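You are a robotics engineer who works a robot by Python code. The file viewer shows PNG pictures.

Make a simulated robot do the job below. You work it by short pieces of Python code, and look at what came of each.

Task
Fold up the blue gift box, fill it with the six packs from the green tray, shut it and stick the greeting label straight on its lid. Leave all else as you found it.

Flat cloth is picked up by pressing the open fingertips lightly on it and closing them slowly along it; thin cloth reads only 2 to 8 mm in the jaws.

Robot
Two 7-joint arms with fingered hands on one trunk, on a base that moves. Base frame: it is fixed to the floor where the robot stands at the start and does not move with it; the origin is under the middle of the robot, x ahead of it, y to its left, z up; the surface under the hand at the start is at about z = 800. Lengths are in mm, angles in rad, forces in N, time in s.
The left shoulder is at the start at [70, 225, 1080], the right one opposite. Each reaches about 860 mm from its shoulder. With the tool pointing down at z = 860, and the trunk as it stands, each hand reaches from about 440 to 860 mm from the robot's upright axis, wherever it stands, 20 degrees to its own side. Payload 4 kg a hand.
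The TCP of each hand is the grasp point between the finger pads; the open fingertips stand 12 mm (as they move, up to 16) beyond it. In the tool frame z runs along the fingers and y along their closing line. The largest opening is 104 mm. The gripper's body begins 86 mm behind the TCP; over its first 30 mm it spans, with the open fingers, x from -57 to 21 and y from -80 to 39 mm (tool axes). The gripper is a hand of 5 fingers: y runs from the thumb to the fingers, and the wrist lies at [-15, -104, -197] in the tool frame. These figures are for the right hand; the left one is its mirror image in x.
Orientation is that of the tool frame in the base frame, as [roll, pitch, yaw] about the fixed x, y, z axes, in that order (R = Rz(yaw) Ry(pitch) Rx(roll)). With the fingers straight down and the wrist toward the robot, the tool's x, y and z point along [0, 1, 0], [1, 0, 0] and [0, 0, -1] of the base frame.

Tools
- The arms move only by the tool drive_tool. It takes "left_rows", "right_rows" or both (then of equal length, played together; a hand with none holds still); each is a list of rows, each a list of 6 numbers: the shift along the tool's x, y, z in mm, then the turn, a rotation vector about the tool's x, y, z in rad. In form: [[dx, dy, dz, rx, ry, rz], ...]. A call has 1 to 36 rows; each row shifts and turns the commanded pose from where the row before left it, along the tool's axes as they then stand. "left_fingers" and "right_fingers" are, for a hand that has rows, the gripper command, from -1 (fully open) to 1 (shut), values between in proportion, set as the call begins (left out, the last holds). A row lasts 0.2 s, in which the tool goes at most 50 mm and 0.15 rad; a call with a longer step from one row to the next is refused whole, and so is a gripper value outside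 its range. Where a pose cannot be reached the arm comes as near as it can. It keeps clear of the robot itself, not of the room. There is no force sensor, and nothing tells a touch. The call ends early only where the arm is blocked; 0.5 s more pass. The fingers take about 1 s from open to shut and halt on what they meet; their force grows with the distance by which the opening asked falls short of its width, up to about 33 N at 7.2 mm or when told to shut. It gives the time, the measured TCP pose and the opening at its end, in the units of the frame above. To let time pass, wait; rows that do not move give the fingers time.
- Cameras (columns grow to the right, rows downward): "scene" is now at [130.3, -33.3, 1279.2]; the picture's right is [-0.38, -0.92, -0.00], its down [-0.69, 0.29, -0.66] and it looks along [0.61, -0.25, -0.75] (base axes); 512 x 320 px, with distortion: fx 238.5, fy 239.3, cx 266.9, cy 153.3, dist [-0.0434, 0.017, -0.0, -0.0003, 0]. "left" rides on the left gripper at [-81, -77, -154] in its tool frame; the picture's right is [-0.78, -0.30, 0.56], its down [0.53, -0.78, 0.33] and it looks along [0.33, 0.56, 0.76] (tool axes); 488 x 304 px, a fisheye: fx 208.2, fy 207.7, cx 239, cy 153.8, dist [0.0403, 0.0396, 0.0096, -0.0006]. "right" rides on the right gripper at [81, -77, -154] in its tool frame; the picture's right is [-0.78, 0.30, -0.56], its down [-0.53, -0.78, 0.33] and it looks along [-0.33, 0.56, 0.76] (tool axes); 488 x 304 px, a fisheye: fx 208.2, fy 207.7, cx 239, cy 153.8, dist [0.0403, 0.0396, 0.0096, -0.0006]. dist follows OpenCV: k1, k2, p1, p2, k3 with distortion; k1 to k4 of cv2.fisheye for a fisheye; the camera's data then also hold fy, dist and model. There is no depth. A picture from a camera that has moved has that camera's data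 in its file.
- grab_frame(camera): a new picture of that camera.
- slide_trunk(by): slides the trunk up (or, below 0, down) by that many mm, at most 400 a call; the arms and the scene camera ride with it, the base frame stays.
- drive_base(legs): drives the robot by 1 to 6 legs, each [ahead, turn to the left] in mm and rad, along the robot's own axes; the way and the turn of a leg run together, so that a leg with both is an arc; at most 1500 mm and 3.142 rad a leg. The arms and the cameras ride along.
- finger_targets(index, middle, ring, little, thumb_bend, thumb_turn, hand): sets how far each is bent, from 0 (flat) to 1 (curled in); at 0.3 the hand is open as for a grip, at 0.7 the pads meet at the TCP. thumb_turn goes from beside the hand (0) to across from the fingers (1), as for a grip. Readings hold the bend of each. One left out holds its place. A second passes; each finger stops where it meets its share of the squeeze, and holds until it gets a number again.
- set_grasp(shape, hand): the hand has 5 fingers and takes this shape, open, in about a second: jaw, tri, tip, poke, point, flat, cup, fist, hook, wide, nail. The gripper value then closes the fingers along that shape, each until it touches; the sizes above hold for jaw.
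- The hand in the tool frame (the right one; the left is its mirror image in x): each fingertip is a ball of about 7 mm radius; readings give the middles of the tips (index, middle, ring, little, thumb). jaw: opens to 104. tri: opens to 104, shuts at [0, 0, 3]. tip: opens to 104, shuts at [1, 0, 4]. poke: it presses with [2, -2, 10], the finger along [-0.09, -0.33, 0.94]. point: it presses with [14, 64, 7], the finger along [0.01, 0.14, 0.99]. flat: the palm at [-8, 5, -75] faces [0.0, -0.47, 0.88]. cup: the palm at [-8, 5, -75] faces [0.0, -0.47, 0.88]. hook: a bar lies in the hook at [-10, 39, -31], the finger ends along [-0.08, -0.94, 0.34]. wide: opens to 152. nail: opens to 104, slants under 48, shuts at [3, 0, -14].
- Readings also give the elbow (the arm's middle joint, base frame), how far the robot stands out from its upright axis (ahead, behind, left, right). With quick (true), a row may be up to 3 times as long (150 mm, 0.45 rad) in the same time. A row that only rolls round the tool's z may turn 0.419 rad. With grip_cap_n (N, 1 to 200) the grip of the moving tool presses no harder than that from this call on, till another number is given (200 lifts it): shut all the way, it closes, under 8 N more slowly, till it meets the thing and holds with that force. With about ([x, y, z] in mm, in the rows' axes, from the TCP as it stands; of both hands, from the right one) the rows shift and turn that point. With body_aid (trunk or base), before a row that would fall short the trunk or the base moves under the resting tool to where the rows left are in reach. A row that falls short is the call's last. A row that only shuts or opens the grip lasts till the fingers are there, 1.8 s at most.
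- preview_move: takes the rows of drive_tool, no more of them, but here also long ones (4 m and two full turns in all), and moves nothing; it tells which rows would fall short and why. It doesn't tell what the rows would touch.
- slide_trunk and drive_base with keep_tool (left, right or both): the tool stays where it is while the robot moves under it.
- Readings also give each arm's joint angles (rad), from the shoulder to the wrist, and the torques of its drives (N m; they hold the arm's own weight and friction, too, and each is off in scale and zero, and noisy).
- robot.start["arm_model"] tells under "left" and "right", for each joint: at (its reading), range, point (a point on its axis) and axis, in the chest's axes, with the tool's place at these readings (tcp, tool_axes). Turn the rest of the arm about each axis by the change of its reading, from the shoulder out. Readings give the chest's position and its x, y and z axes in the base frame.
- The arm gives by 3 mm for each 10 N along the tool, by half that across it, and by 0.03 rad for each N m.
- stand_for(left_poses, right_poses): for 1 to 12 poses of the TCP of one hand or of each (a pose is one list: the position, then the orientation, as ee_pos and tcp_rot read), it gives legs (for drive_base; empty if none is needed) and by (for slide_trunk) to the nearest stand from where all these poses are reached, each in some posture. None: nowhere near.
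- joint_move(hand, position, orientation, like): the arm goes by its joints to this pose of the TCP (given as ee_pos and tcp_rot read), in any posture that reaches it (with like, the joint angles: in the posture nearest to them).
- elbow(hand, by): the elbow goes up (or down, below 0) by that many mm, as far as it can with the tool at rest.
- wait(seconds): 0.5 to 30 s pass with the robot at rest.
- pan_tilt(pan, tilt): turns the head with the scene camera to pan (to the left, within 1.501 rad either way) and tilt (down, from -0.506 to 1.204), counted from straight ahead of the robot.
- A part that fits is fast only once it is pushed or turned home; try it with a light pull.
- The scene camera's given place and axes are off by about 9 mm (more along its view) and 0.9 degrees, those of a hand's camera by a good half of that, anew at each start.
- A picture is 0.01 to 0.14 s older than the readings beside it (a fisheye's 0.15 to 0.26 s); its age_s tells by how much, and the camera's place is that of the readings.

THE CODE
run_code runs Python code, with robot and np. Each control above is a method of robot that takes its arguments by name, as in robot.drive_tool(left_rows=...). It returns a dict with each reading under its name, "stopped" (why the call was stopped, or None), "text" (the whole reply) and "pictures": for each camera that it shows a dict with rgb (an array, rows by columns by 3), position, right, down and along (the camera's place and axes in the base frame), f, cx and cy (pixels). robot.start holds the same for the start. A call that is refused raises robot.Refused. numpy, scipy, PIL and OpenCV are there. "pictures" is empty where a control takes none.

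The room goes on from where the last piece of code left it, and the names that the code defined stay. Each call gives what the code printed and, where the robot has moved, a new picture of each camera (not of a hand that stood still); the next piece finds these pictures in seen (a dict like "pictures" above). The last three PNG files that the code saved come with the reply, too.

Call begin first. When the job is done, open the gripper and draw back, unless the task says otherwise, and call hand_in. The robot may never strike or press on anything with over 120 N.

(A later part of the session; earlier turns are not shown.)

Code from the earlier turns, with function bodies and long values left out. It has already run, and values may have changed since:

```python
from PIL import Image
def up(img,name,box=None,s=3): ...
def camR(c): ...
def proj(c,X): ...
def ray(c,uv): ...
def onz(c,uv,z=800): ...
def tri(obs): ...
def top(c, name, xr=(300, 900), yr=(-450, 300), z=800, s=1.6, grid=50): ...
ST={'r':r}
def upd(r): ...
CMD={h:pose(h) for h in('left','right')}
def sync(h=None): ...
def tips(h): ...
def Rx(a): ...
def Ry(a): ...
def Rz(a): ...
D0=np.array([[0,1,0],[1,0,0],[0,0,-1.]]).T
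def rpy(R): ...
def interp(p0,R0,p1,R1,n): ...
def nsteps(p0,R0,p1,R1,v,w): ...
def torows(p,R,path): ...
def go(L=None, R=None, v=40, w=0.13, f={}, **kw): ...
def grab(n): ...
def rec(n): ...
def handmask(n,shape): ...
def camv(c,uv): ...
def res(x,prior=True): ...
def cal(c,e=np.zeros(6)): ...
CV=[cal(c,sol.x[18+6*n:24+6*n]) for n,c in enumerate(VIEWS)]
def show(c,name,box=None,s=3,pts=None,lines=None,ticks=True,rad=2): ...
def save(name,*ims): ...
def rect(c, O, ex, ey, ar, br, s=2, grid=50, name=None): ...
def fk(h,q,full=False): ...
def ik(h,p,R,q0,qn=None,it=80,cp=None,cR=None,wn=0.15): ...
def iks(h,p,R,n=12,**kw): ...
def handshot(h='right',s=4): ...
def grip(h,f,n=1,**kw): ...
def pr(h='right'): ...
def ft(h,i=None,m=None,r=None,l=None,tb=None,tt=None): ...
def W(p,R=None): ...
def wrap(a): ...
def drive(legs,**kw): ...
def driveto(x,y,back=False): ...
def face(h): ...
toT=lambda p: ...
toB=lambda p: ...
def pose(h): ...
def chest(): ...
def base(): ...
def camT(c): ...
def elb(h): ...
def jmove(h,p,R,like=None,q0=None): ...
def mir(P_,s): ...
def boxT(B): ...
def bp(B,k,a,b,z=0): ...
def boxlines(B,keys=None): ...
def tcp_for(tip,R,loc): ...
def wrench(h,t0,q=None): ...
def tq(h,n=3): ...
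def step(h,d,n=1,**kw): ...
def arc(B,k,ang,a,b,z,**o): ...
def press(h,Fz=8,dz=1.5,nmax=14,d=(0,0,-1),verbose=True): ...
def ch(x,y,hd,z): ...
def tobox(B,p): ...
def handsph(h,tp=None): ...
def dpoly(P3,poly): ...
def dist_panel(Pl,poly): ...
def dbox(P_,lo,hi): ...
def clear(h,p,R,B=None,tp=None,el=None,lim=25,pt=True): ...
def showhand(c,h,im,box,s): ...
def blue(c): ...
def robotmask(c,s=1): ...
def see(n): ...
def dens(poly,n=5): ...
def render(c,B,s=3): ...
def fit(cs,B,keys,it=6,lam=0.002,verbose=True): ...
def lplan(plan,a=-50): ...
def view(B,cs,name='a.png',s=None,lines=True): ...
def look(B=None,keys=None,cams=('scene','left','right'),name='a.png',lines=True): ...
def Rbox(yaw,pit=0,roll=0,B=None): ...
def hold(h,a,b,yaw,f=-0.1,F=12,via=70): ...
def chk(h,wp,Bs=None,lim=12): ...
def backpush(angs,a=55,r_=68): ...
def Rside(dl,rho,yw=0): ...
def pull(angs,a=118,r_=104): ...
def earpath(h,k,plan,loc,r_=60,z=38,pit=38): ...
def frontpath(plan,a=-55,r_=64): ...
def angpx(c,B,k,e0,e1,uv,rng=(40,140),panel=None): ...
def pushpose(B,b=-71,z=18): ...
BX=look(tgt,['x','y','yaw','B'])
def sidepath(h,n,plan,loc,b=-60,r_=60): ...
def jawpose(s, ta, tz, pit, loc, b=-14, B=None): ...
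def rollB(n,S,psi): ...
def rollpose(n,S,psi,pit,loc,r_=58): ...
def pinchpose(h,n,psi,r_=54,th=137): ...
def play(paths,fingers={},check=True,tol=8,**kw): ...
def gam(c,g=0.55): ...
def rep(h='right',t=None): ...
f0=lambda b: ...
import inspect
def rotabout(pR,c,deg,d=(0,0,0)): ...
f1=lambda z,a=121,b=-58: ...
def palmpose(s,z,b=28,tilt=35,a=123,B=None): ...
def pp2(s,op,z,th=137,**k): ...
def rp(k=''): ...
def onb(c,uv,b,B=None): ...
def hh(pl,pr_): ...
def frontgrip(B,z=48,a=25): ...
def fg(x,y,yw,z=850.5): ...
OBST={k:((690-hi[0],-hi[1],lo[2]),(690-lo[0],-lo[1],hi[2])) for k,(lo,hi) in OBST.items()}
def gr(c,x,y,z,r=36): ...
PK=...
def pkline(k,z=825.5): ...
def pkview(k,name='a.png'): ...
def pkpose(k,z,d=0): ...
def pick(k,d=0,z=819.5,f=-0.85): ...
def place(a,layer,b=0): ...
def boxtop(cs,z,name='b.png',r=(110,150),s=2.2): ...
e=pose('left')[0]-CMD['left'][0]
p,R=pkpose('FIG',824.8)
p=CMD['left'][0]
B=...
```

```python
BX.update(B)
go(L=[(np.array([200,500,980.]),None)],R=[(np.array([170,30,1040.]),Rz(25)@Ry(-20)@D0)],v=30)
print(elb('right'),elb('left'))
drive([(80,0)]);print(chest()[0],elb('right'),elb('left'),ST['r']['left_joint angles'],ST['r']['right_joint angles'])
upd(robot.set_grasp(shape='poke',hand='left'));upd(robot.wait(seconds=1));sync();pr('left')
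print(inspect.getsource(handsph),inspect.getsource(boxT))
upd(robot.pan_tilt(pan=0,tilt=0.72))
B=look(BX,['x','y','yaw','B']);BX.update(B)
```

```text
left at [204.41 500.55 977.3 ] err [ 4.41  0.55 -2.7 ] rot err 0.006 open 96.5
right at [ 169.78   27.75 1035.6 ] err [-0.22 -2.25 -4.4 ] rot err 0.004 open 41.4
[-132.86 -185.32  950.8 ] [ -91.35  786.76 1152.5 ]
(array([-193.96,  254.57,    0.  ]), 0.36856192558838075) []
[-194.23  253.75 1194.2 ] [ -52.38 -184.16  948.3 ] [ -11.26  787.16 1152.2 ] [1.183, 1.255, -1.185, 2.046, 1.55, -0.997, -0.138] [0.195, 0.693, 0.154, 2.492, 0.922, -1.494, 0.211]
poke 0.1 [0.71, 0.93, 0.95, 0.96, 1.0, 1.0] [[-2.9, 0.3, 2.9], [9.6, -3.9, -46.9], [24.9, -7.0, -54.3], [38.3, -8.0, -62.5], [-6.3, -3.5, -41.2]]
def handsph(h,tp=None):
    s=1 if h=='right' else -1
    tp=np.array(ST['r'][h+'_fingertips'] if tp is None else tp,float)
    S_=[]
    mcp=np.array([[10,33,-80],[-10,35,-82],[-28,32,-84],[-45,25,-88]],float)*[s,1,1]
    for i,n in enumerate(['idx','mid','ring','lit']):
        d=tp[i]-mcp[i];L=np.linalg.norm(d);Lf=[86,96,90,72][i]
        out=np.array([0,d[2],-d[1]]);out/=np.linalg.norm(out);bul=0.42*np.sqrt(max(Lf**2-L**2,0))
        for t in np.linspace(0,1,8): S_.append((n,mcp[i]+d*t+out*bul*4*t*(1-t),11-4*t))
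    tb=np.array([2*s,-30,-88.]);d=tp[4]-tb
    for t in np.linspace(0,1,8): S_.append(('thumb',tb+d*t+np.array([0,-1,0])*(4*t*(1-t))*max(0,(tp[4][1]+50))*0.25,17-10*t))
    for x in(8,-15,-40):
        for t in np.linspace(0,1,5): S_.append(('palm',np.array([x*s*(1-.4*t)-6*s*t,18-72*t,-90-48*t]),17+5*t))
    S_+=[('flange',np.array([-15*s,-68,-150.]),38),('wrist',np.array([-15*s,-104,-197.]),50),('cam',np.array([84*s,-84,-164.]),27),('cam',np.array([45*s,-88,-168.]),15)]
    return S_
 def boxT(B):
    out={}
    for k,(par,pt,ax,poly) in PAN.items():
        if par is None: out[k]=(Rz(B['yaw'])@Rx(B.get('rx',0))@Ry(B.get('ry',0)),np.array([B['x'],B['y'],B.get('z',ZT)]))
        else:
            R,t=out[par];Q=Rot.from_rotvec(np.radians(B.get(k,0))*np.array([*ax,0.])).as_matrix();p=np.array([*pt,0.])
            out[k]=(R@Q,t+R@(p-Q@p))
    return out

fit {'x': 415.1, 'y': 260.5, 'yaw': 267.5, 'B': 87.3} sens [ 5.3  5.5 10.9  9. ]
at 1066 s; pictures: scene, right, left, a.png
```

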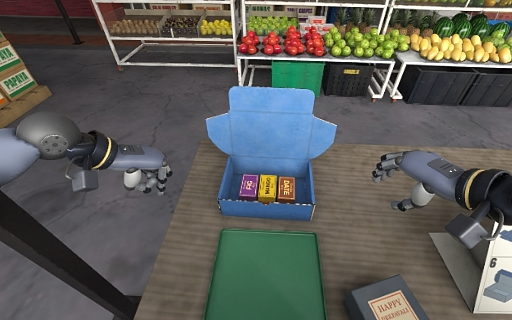

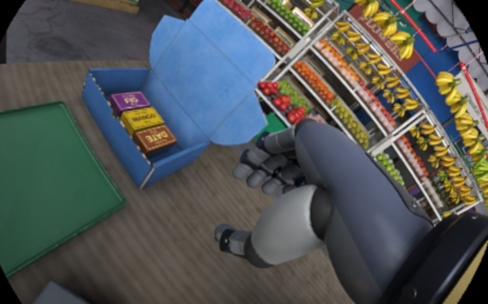

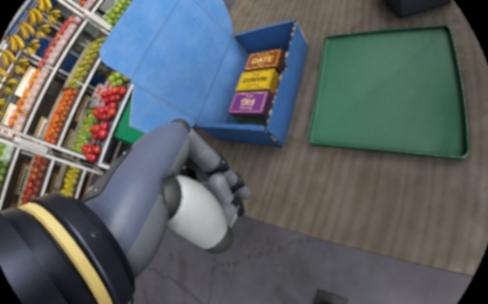

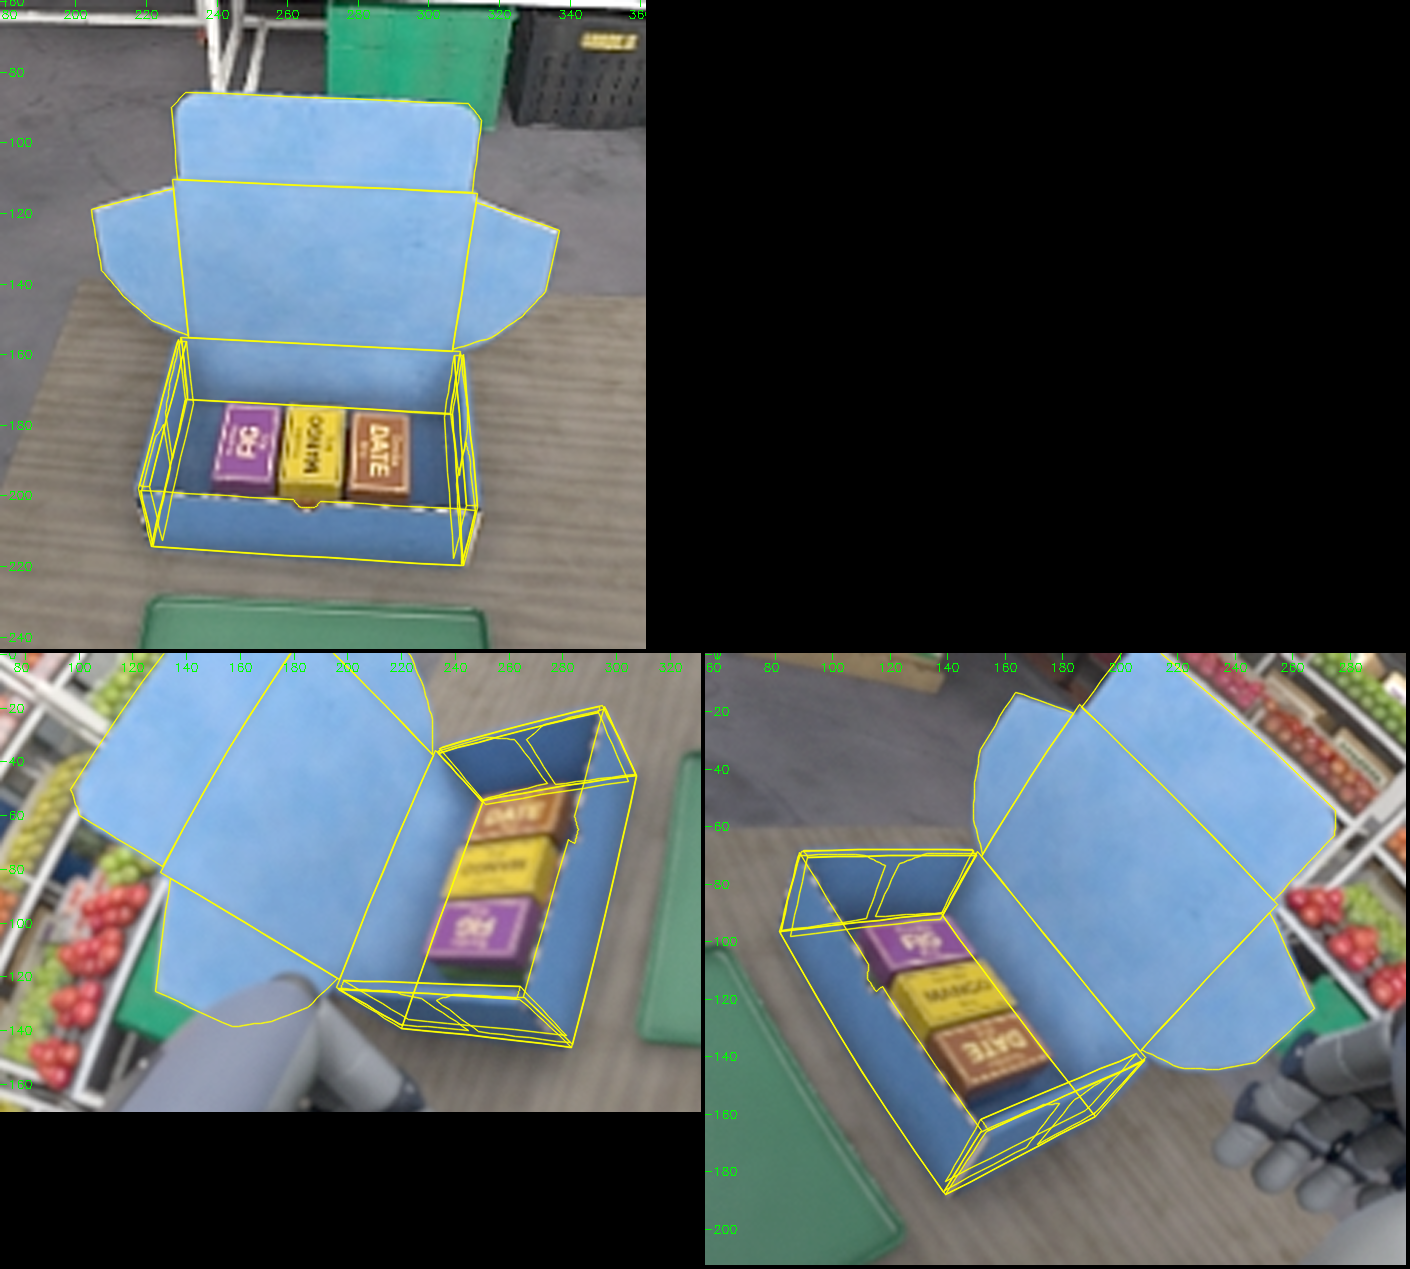

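```python
OBST['pole']=((200,890,0),(290,980,2500))
PKL=np.array([-2.9,0.3,2.9]);PKR=PKL*[-1,1,1]
def Rhs(s,p,yw=0): return Rz(BX['yaw']-270+s*-yw)@Rx(s*p)@D0   # handshake pose; s=+1 right hand points left; yw>0 turns the fingers forward
def flappath(n,plan,s_=60,r_=47):
    s=1 if n=='p' else -1;loc=PKR if s>0 else PKL;wp=[];Bs=[]
    for th,L,p,yw in plan:
        b={**BX,'L':L,'Lf'+n:th};R=Rhs(s,p,yw)
        wp.append((tcp_for(bp(b,'Lf'+n,s*(118+r_),160+s_,-10),R,loc),R));Bs.append({**b,'Lf'+n:max(th,0)})
    return wp,Bs
print(Rhs(-1,65,0).round(2))
fplan=[(-20,0,68,0),(0,0,68,0),(15,6,68,0),(30,9,68,8),(45,9,68,14),(60,7,68,20),(75,4,68,25),(87,2,68,28),(98,0,68,30)]
wp,Bs=flappath('m',fplan);pre=[(wp[0][0]+[-150,90,20],wp[0][1]),(wp[0][0]+[0,55,10],wp[0][1])]
print([w[0].round() for w in pre+wp]);chk('left',pre+wp,[BX]*2+Bs,lim=20)
Rh=Rbox(15);hp=(bp(BX,'base',15,-8,44+11),Rh);chk('right',[(hp[0]+[0,0,70],Rh),hp],[Bs[3],Bs[-1]],lim=25);print([hh(w,hp) for w in wp[-2:]])
```

```text
[[ 0.02  1.   -0.04]
 [ 0.42 -0.04 -0.91]
 [-0.91  0.   -0.42]]
[array([386., 508., 959.]), array([536., 473., 949.]), array([536., 418., 939.]), array([521., 425., 940.]), array([502., 427., 940.]), array([486., 425., 938.]), array([474., 420., 937.]), array([466., 412., 937.]), array([461., 402., 939.]), array([459., 392., 941.]), array([459., 383., 943.])]
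0 [ 0.55  1.   -0.63  1.47  2.26 -0.74  0.04] 0 []
1 [ 1.01  0.49 -0.67  0.61  2.08 -1.01 -0.15] 0 []
2 [ 0.95  0.44 -0.64  0.74  1.97 -0.91 -0.06] 0 ['Lfm-thumb 10']
3 [ 0.88  0.48 -0.59  0.86  1.92 -0.9   0.  ] 0 ['Lfm-idx -0']
4 [ 0.8   0.52 -0.54  0.99  1.88 -0.89  0.07] 0 ['Lfm-idx 0']
5 [ 0.67  0.6  -0.55  1.26  1.73 -0.68  0.32] 0 ['Lfm-idx -0']
6 [ 0.59  0.65 -0.57  1.43  1.52 -0.53  0.6 ] 0 ['Lfm-idx 0']
7 [ 0.49  0.61 -0.48  1.56  1.14 -0.52  0.92] 0 ['Lfm-idx -0']
8 [ 0.41  0.51 -0.38  1.65  0.83 -0.58  1.12] 0 ['Lfm-idx -0']
9 [ 0.37  0.44 -0.33  1.7   0.67 -0.63  1.21] 0 ['Lfm-idx 0']
10 [ 0.35  0.38 -0.31  1.72  0.56 -0.66  1.26] 0 ['Lfm-idx 0']
0 [ 0.76  0.06 -0.64  1.62  0.23 -1.61  0.48] 0 ['disp-forearm 8', 'L-mid 24']
1 [ 0.68  0.1  -0.71  1.55  0.2  -1.43  0.52] 0 ['disp-forearm -12']
[(111, 'idx', 'idx'), (101, 'cam', 'cam')]
at 1066 s; pictures: none, as the robot has not moved
```

```python
upd(robot.elbow(hand='right',by=70));sync('right');print(elb('right'))
Rh=Rbox(35);hp=(bp(BX,'base',12,-8,44+11),Rh)
go(R=[(np.array([320,150,1000.]),Rh),(hp[0]+[-10,0,100],Rh)],f={'right':0.35},v=30);print(elb('right'),ST['r']['right_joint angles'])
if elb('right')[2]<1060: upd(robot.elbow(hand='right',by=float(1070-elb('right')[2])));sync('right');print(elb('right'),ST['r']['right_joint angles'])
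clear('right',*pose('right'),BX,el=elb('right'),lim=60)
go(R=[(hp[0]+[0,0,40],Rh),(hp[0]+[0,0,7],Rh)],v=20);clear('right',*pose('right'),BX,el=elb('right'),lim=60);print(elb('right'))
press('right',9)
look(BX,None,lines=False)
```

```text
[ -74.95 -245.28 1014.8 ]
right at [395.25 248.78 960.9 ] err [-1.34 -0.08  1.9 ] rot err 0.003 open 31.7
[ 146.6   -43.41 1014.2 ] [0.944, 0.265, -0.815, 1.651, 0.679, -1.477, 0.36]
[ 162.05  -77.44 1067.  ] [1.122, 0.387, -1.08, 1.649, 0.843, -1.323, 0.522]
   clear right ['card-forearm 50', 'L-ring 52', 'T-lit 55']
right at [409.17 251.18 863.8 ] err [ 2.59  2.32 -2.2 ] rot err 0.002 open 31.7
   clear right ['table-idx 52', 'card-forearm 60', 'base-idx 49', 'F-thumb 43', 'B-ring 37', 'L-ring 34']
[ 147.23  -67.33 1027.7 ]
right pressed 6 [406.58 248.86 854.5 ] [409.25 248.27 857.8 ] F [  0.71   0.65 -12.35] tips z [853.81 854.31 857.61 870.32 854.78]
at 1078 s; pictures: scene, right, a.png
```

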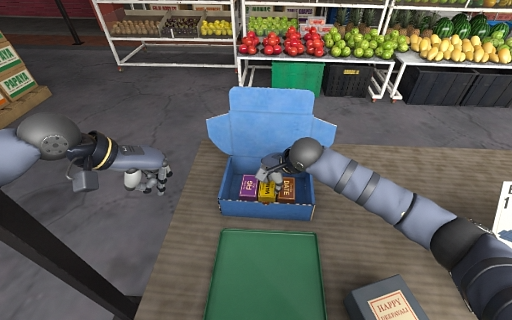

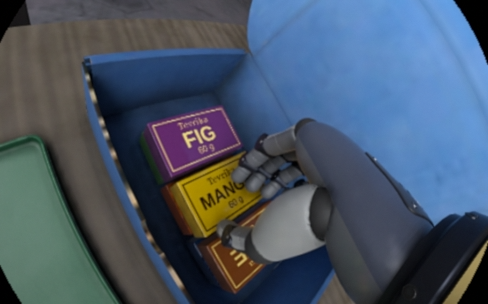

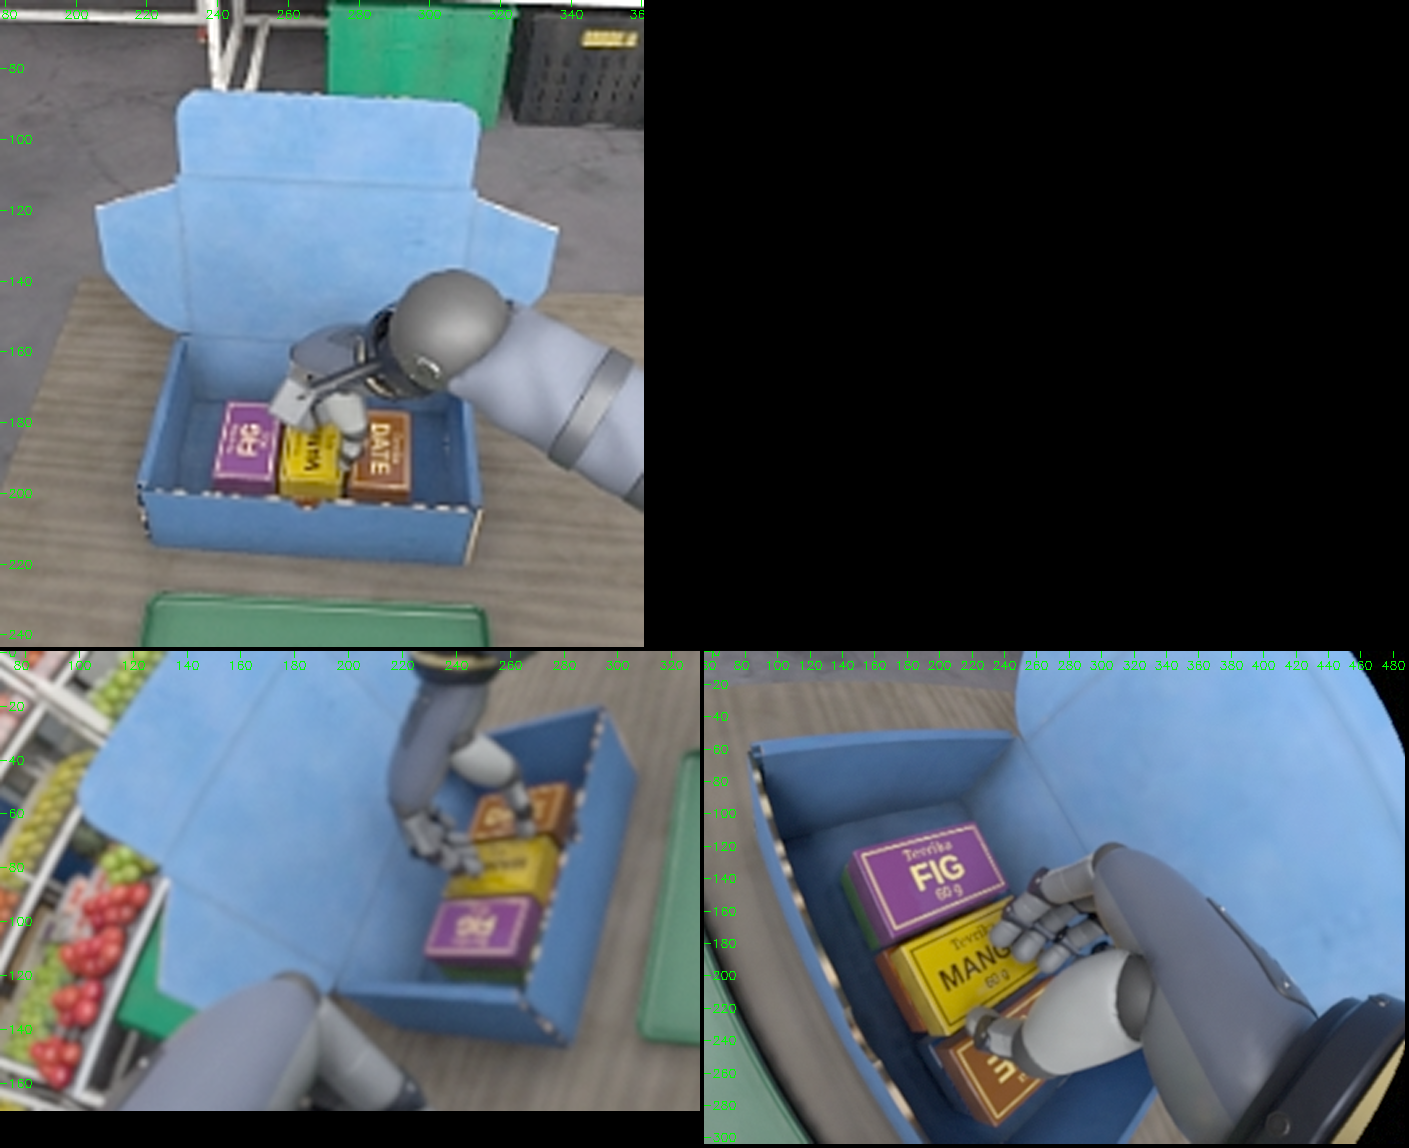

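```python
go(L=pre+[wp[0]],v=25);print(elb('left'),ST['r']['left_joint angles']);rep('left')
look(BX,None)
```

```text
OFF left [-4.13  5.66  4.66] 0.0013156494393843298
left at [531.6  423.57 943.7 ] err [-4.13  5.66  4.66] rot err 0.001 open 0.1
[ 131.79  638.08 1059.4 ] [1.047, 0.541, -1.018, 0.764, 2.363, -0.796, -0.143]
left cmd [535.73 417.91 939.04] err [-4.13  5.66  4.66] open 0.1 [array([-164.2,  109.6,  141.3]), array([-215.1,  105.4,  148.4]), array([-203.8,  105.8,  161. ])]
at 1083 s; pictures: scene, left, a.png
```

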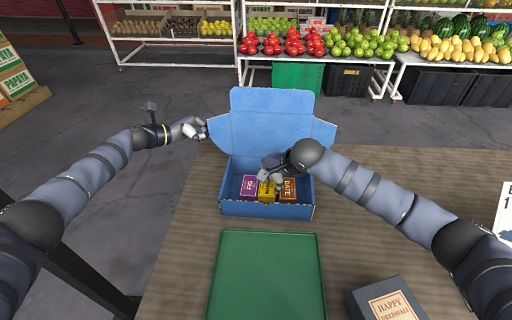

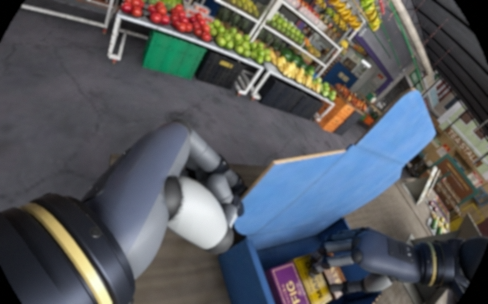

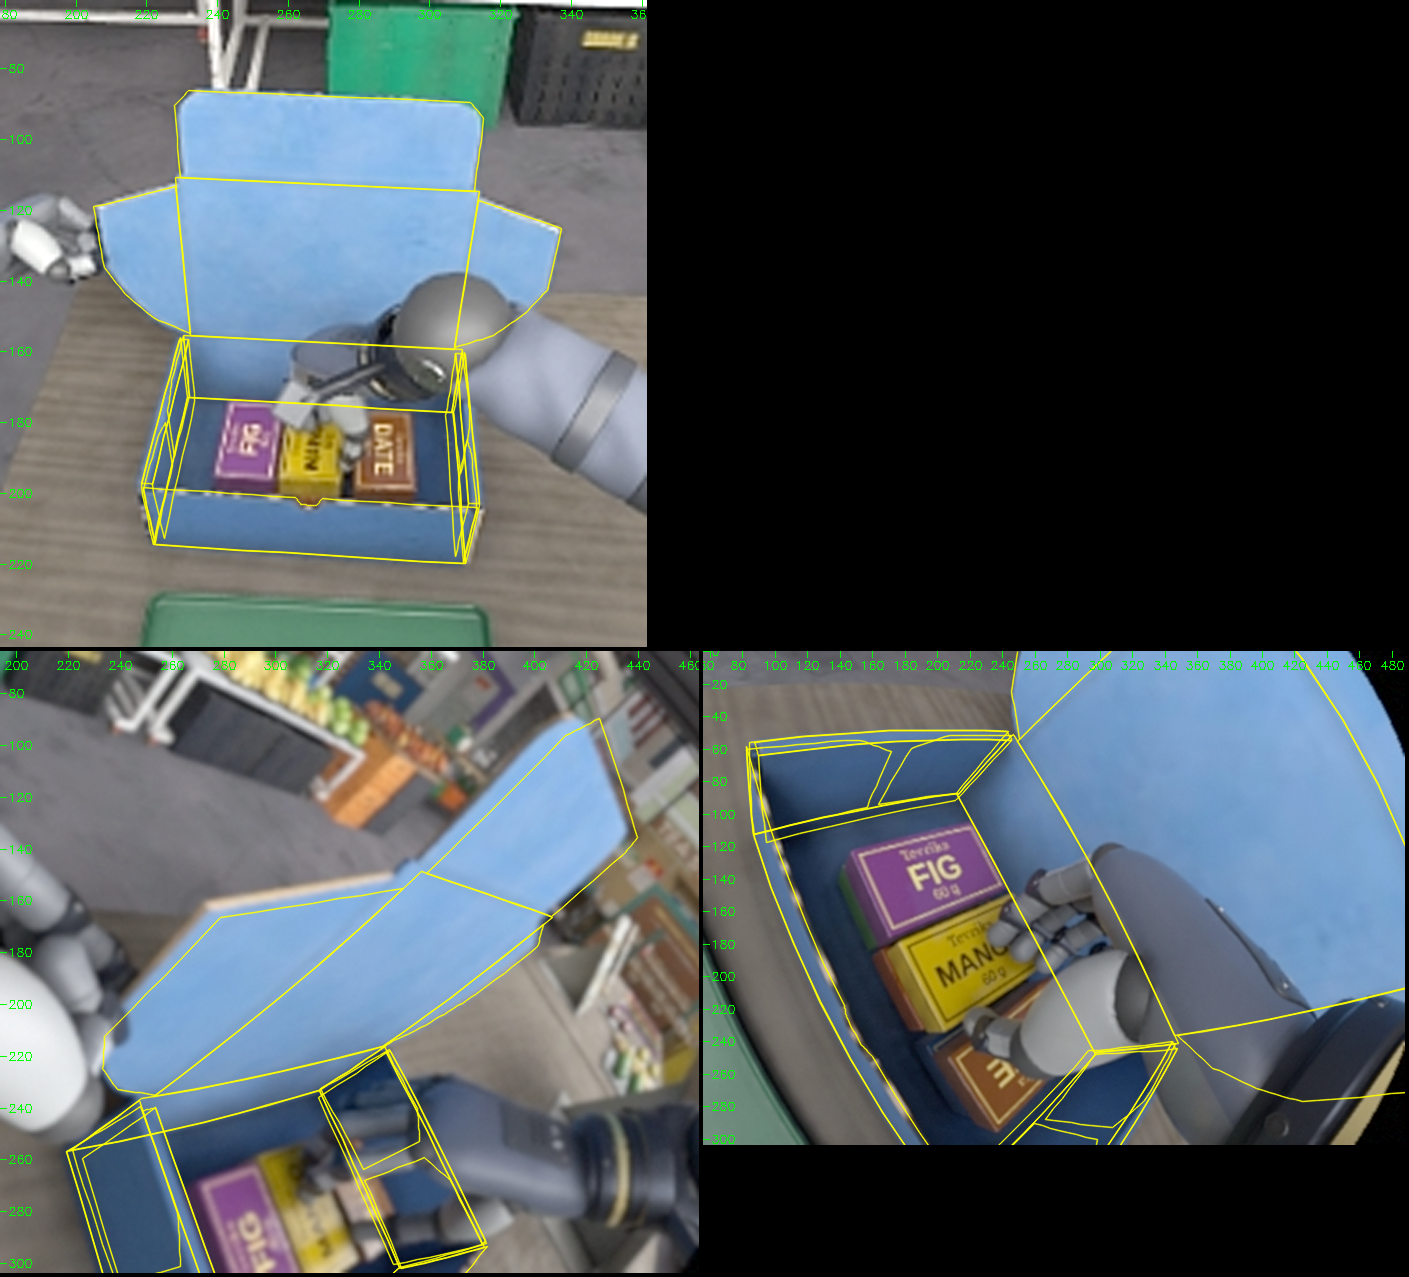

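```python
sync('left');go(L=[wp[0]],v=10);tl=tq('left',2);ST['t0left']=tl
go(L=wp[1:5],v=8,w=0.06);rep('left',tl)
b={**BX,'L':9,'Lfm':45};B=look(b,['L','Lfm'])
```

```text
left at [536.24 415.18 937.5 ] err [ 0.51 -2.73 -1.54] rot err 0.003 open 0.1
left at [476.79 417.82 932.9 ] err [ 2.8  -2.15 -4.18] rot err 0.009 open 0.1
left cmd [473.99 419.98 937.08] err [ 2.8  -2.15 -4.18] open 0.1 [array([-156.5,   59.2,  128.4]), array([-204.5,   39.3,  137.8]), array([-193.7,   42.2,  150.7])] [-5.44  2.6  -0.11]
fit {'L': 14.3, 'Lfm': 31.5} sens [23.3  7.1]
at 1087 s; pictures: scene, left, a.png
```

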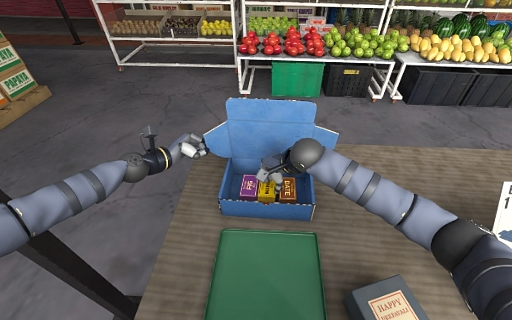

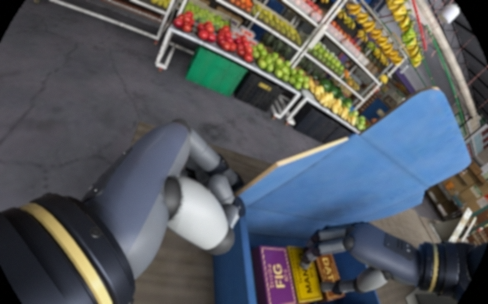

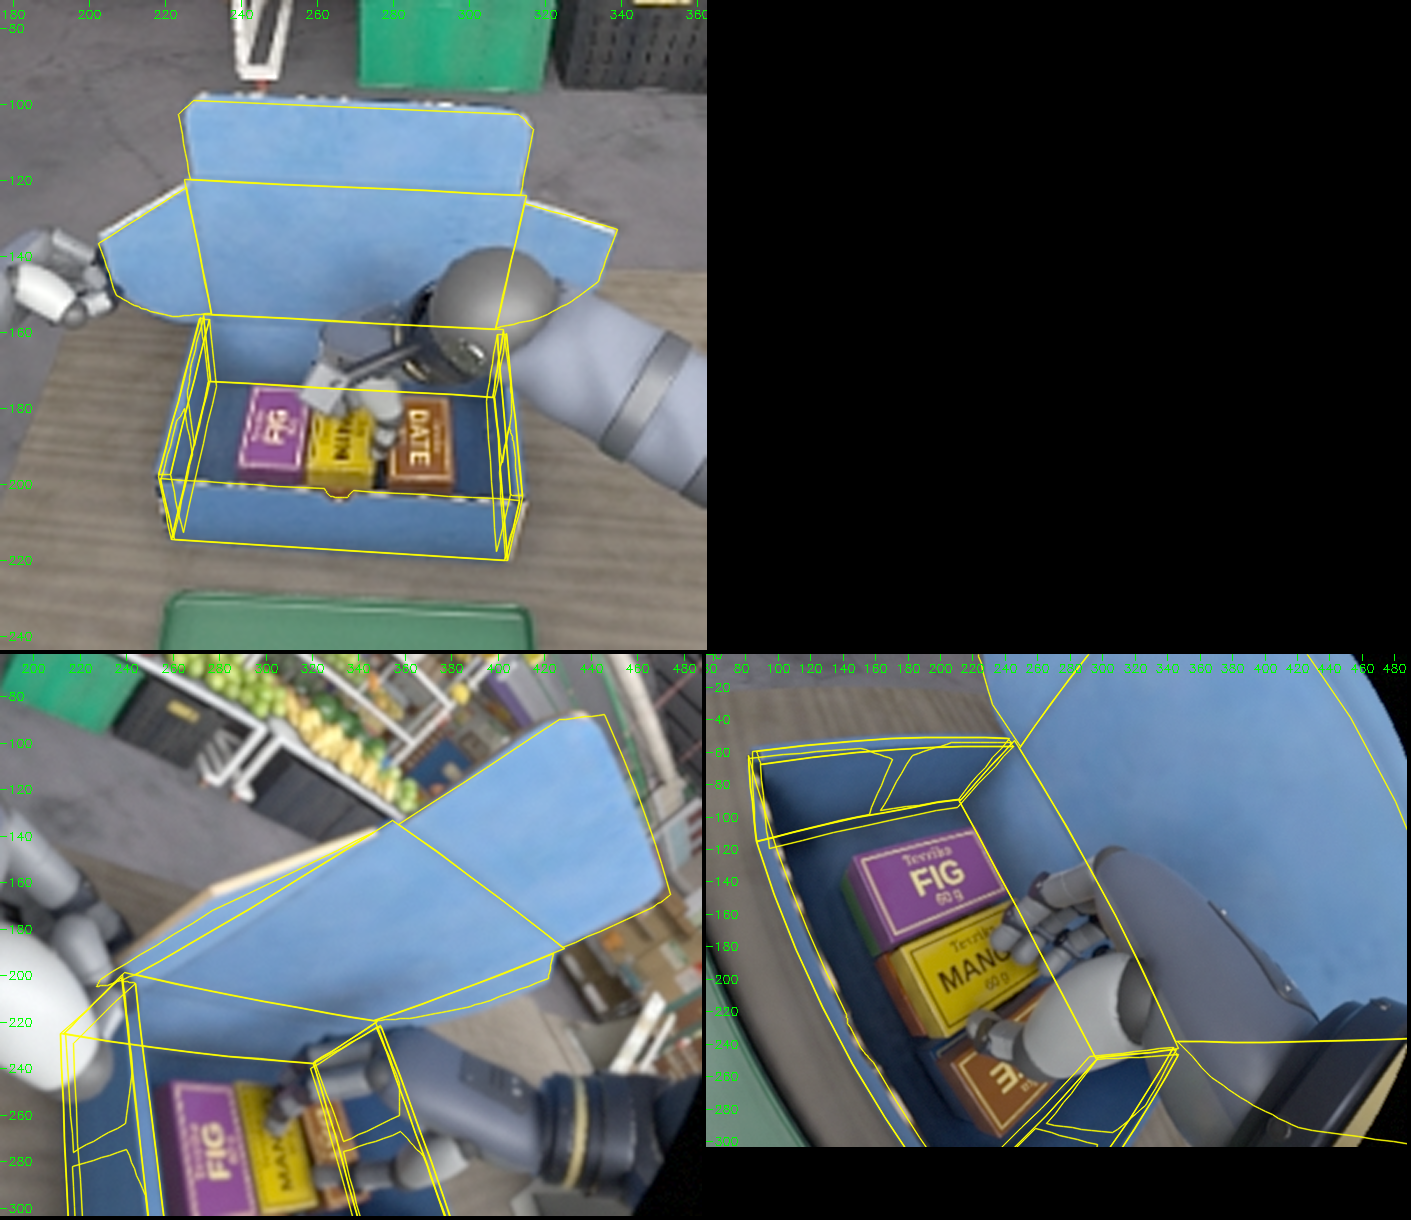

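```python
go(L=wp[5:],v=8,w=0.06);rep('left',tl)
b={**BX,'L':3,'Lfm':92};B=look(b,['L','Lfm'])
```

```text
left at [460.24 382.2  937.1 ] err [ 1.27 -0.99 -5.4 ] rot err 0.006 open 0.1
left cmd [458.97 383.18 942.5 ] err [ 1.27 -0.99 -5.4 ] open 0.1 [array([-120.8,   41.5,  133.5]), array([-162.2,   12.7,  142. ]), array([-152.7,   20. ,  154.5])] [ 9.48 -6.4  -2.95]
fit {'L': 6.7, 'Lfm': 101.0} sens [15.3  2.1]
at 1089 s; pictures: scene, left, a.png
```

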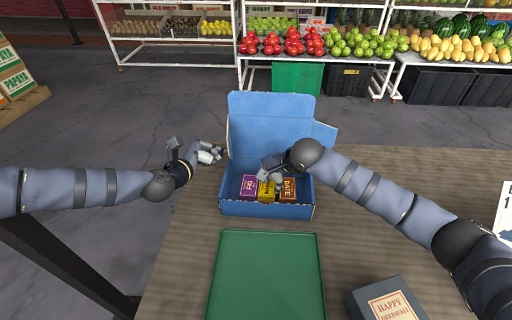

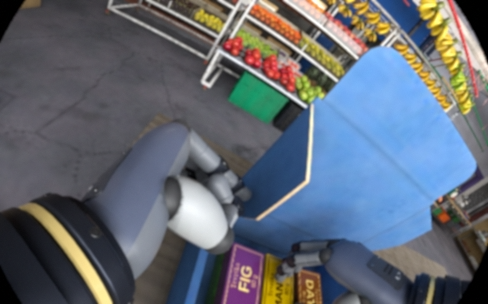

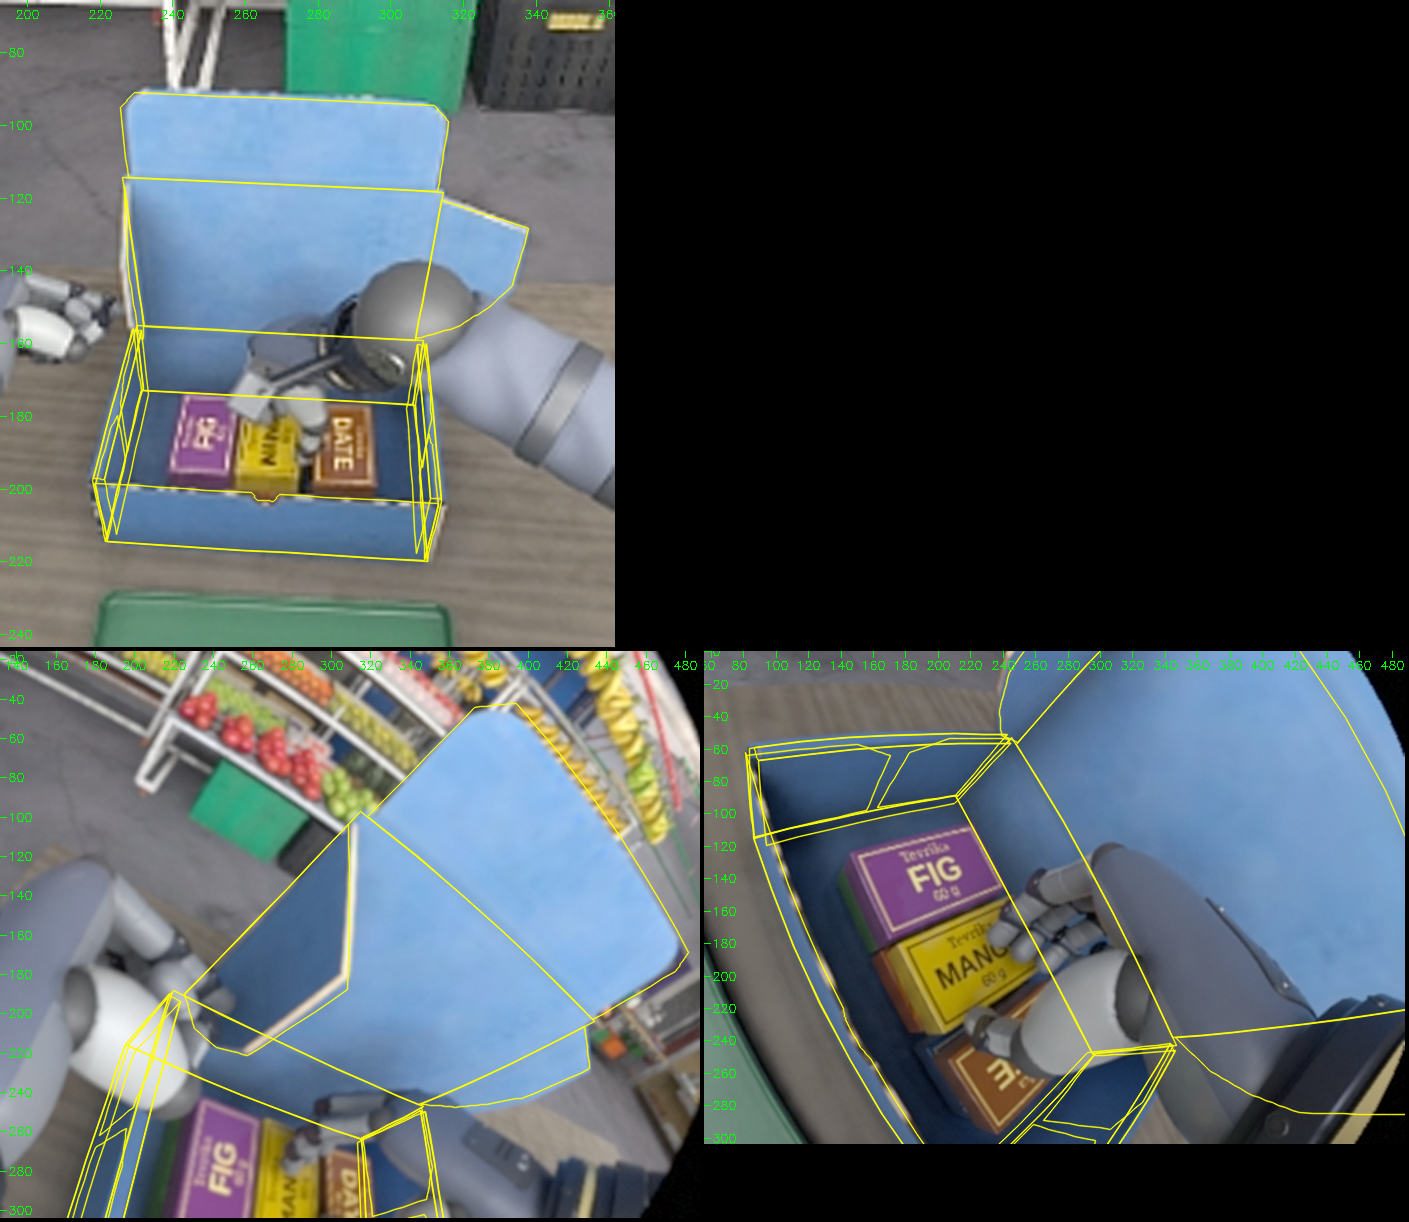

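```python
go(L=[wp[5],(wp[4][0]+[-25,60,10],wp[5][1])],v=15);sync('left')
go(R=[(CMD['right'][0]+[0,0,20],None),(CMD['right'][0]+[-20,0,100],None),(np.array([330,60,990.]),None)],v=25);sync('right');print(elb('right'))
b={**BX,'L':3,'Lfm':62};B=look(b,['x','y','yaw','L','Lfm']);BX.update(B)
```

```text
OFF left [ 4.56 -5.42 -4.58] 0.0075657040610467765
left at [453.55 474.56 942.5 ] err [ 4.56 -5.42 -4.58] rot err 0.008 open 0.1
right at [331.65  61.07 988.4 ] err [ 1.65  1.07 -1.6 ] rot err 0.004 open 32.6
[  52.79 -232.05 1092.4 ]
fit {'x': 413.7, 'y': 260.2, 'yaw': 267.0, 'L': 5.8, 'Lfm': 67.9} sens [ 7.5  7.8 12.4 14.4  1.2]
at 1095 s; pictures: scene, right, left, a.png
```

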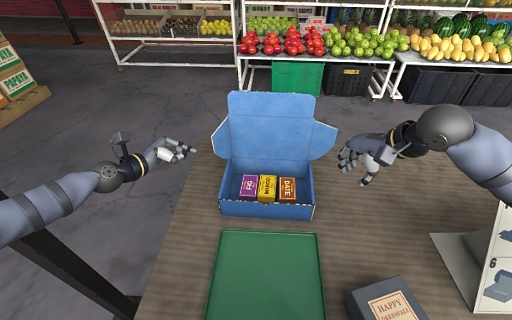

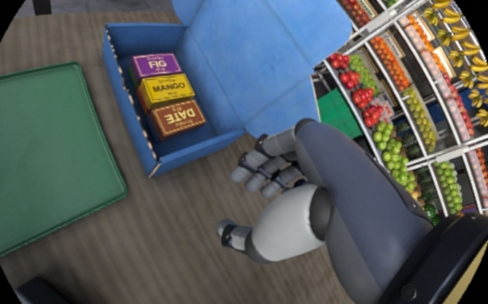

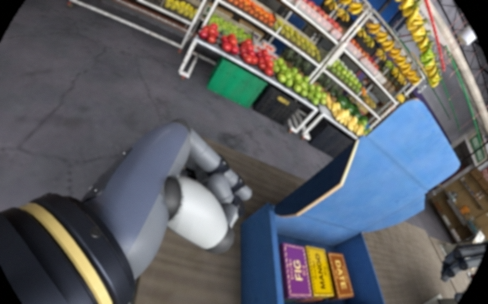

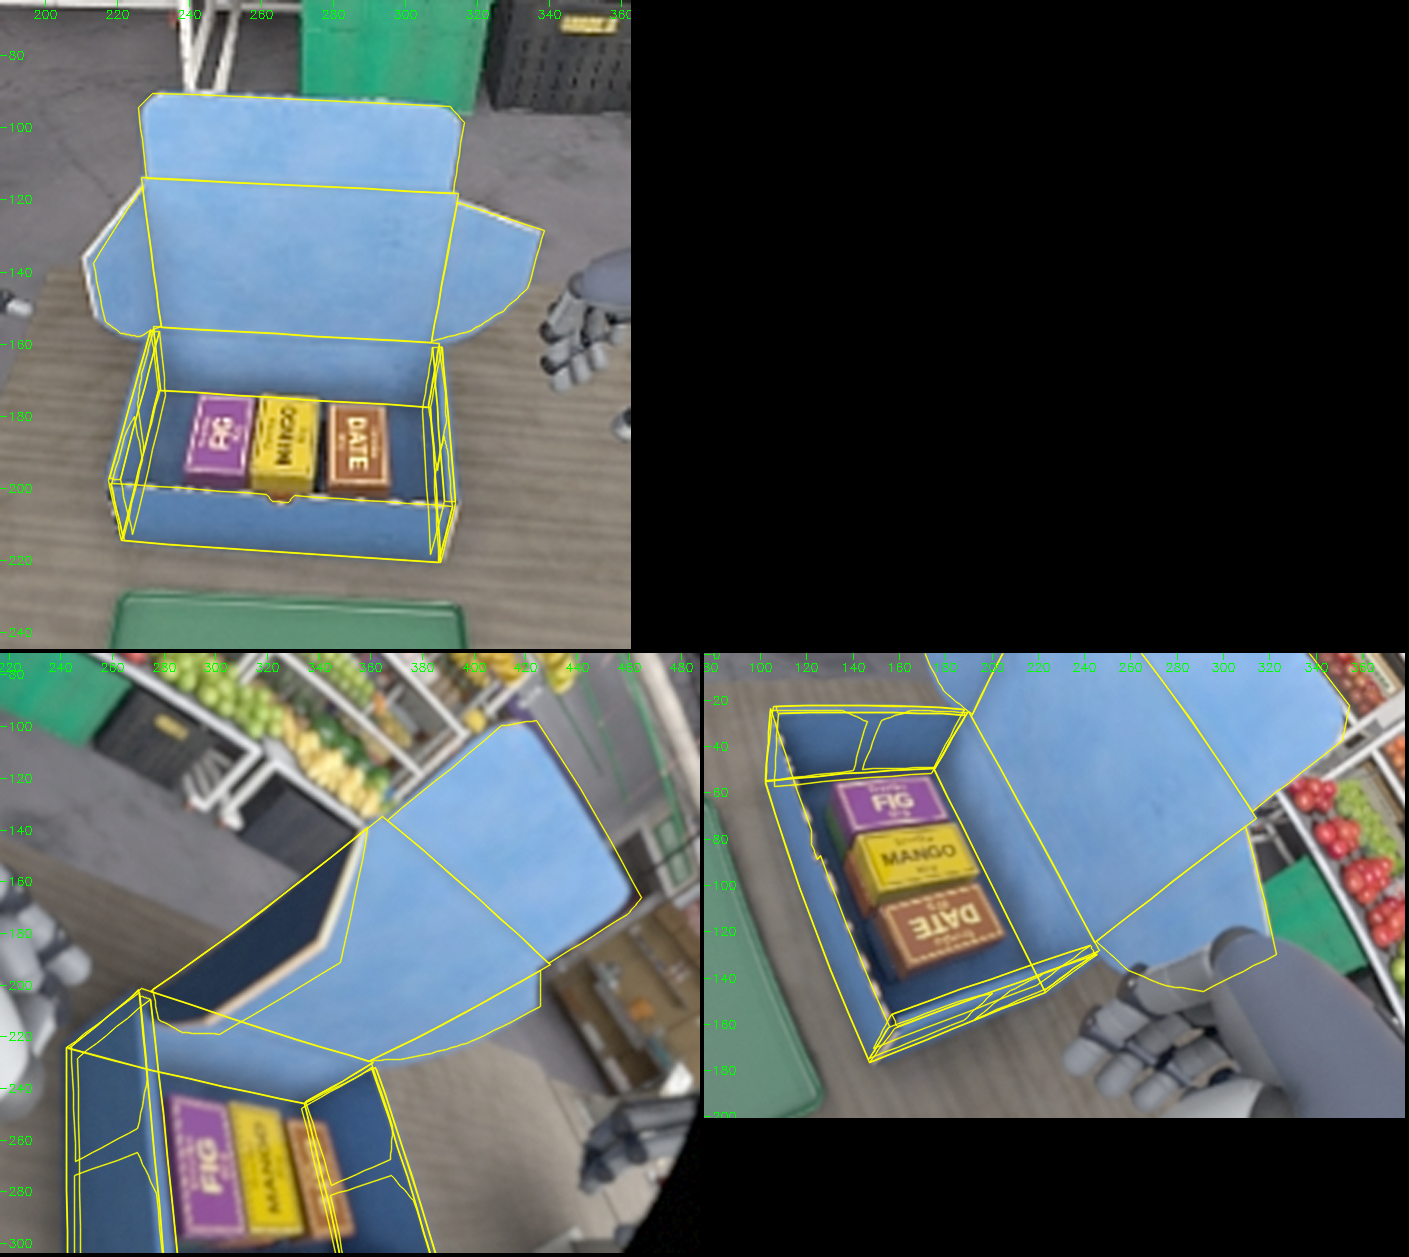

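```python
BX['Lfm']=60
go(R=[(np.array([300,120,1000.]),None)],v=25);upd(robot.elbow(hand='right',by=-70));sync('right');print(elb('right'),ST['r']['right_joint angles'])
upd(robot.pan_tilt(pan=-0.7,tilt=0.75));c=see('scene')
show(c,'s.png',s=3,pts=[[250,-185,1070],[90,-185,801],[290,-190,801]],rad=6)
upd(robot.pan_tilt(pan=0,tilt=0.72))
ims=[]
for i in (4,0,14,15):
    c_=camT(CV[i]);ims.append(show(c_,None,s=1.8,pts=[[250,-185,1070],[90,-185,801],[290,-190,801]],rad=5,ticks=False))
Image.fromarray(np.vstack([np.hstack(ims[:2]),np.hstack(ims[2:])])).save('b.png')
```

```text
right at [298.22 119.21 998.8 ] err [-1.78 -0.79 -1.2 ] rot err 0.002 open 32.6
[  79.2  -165.85 1021.6 ] [0.803, 0.675, -0.606, 2.145, 0.939, -1.609, 0.412]
at 1100 s; pictures: scene, right, s.png, b.png
```

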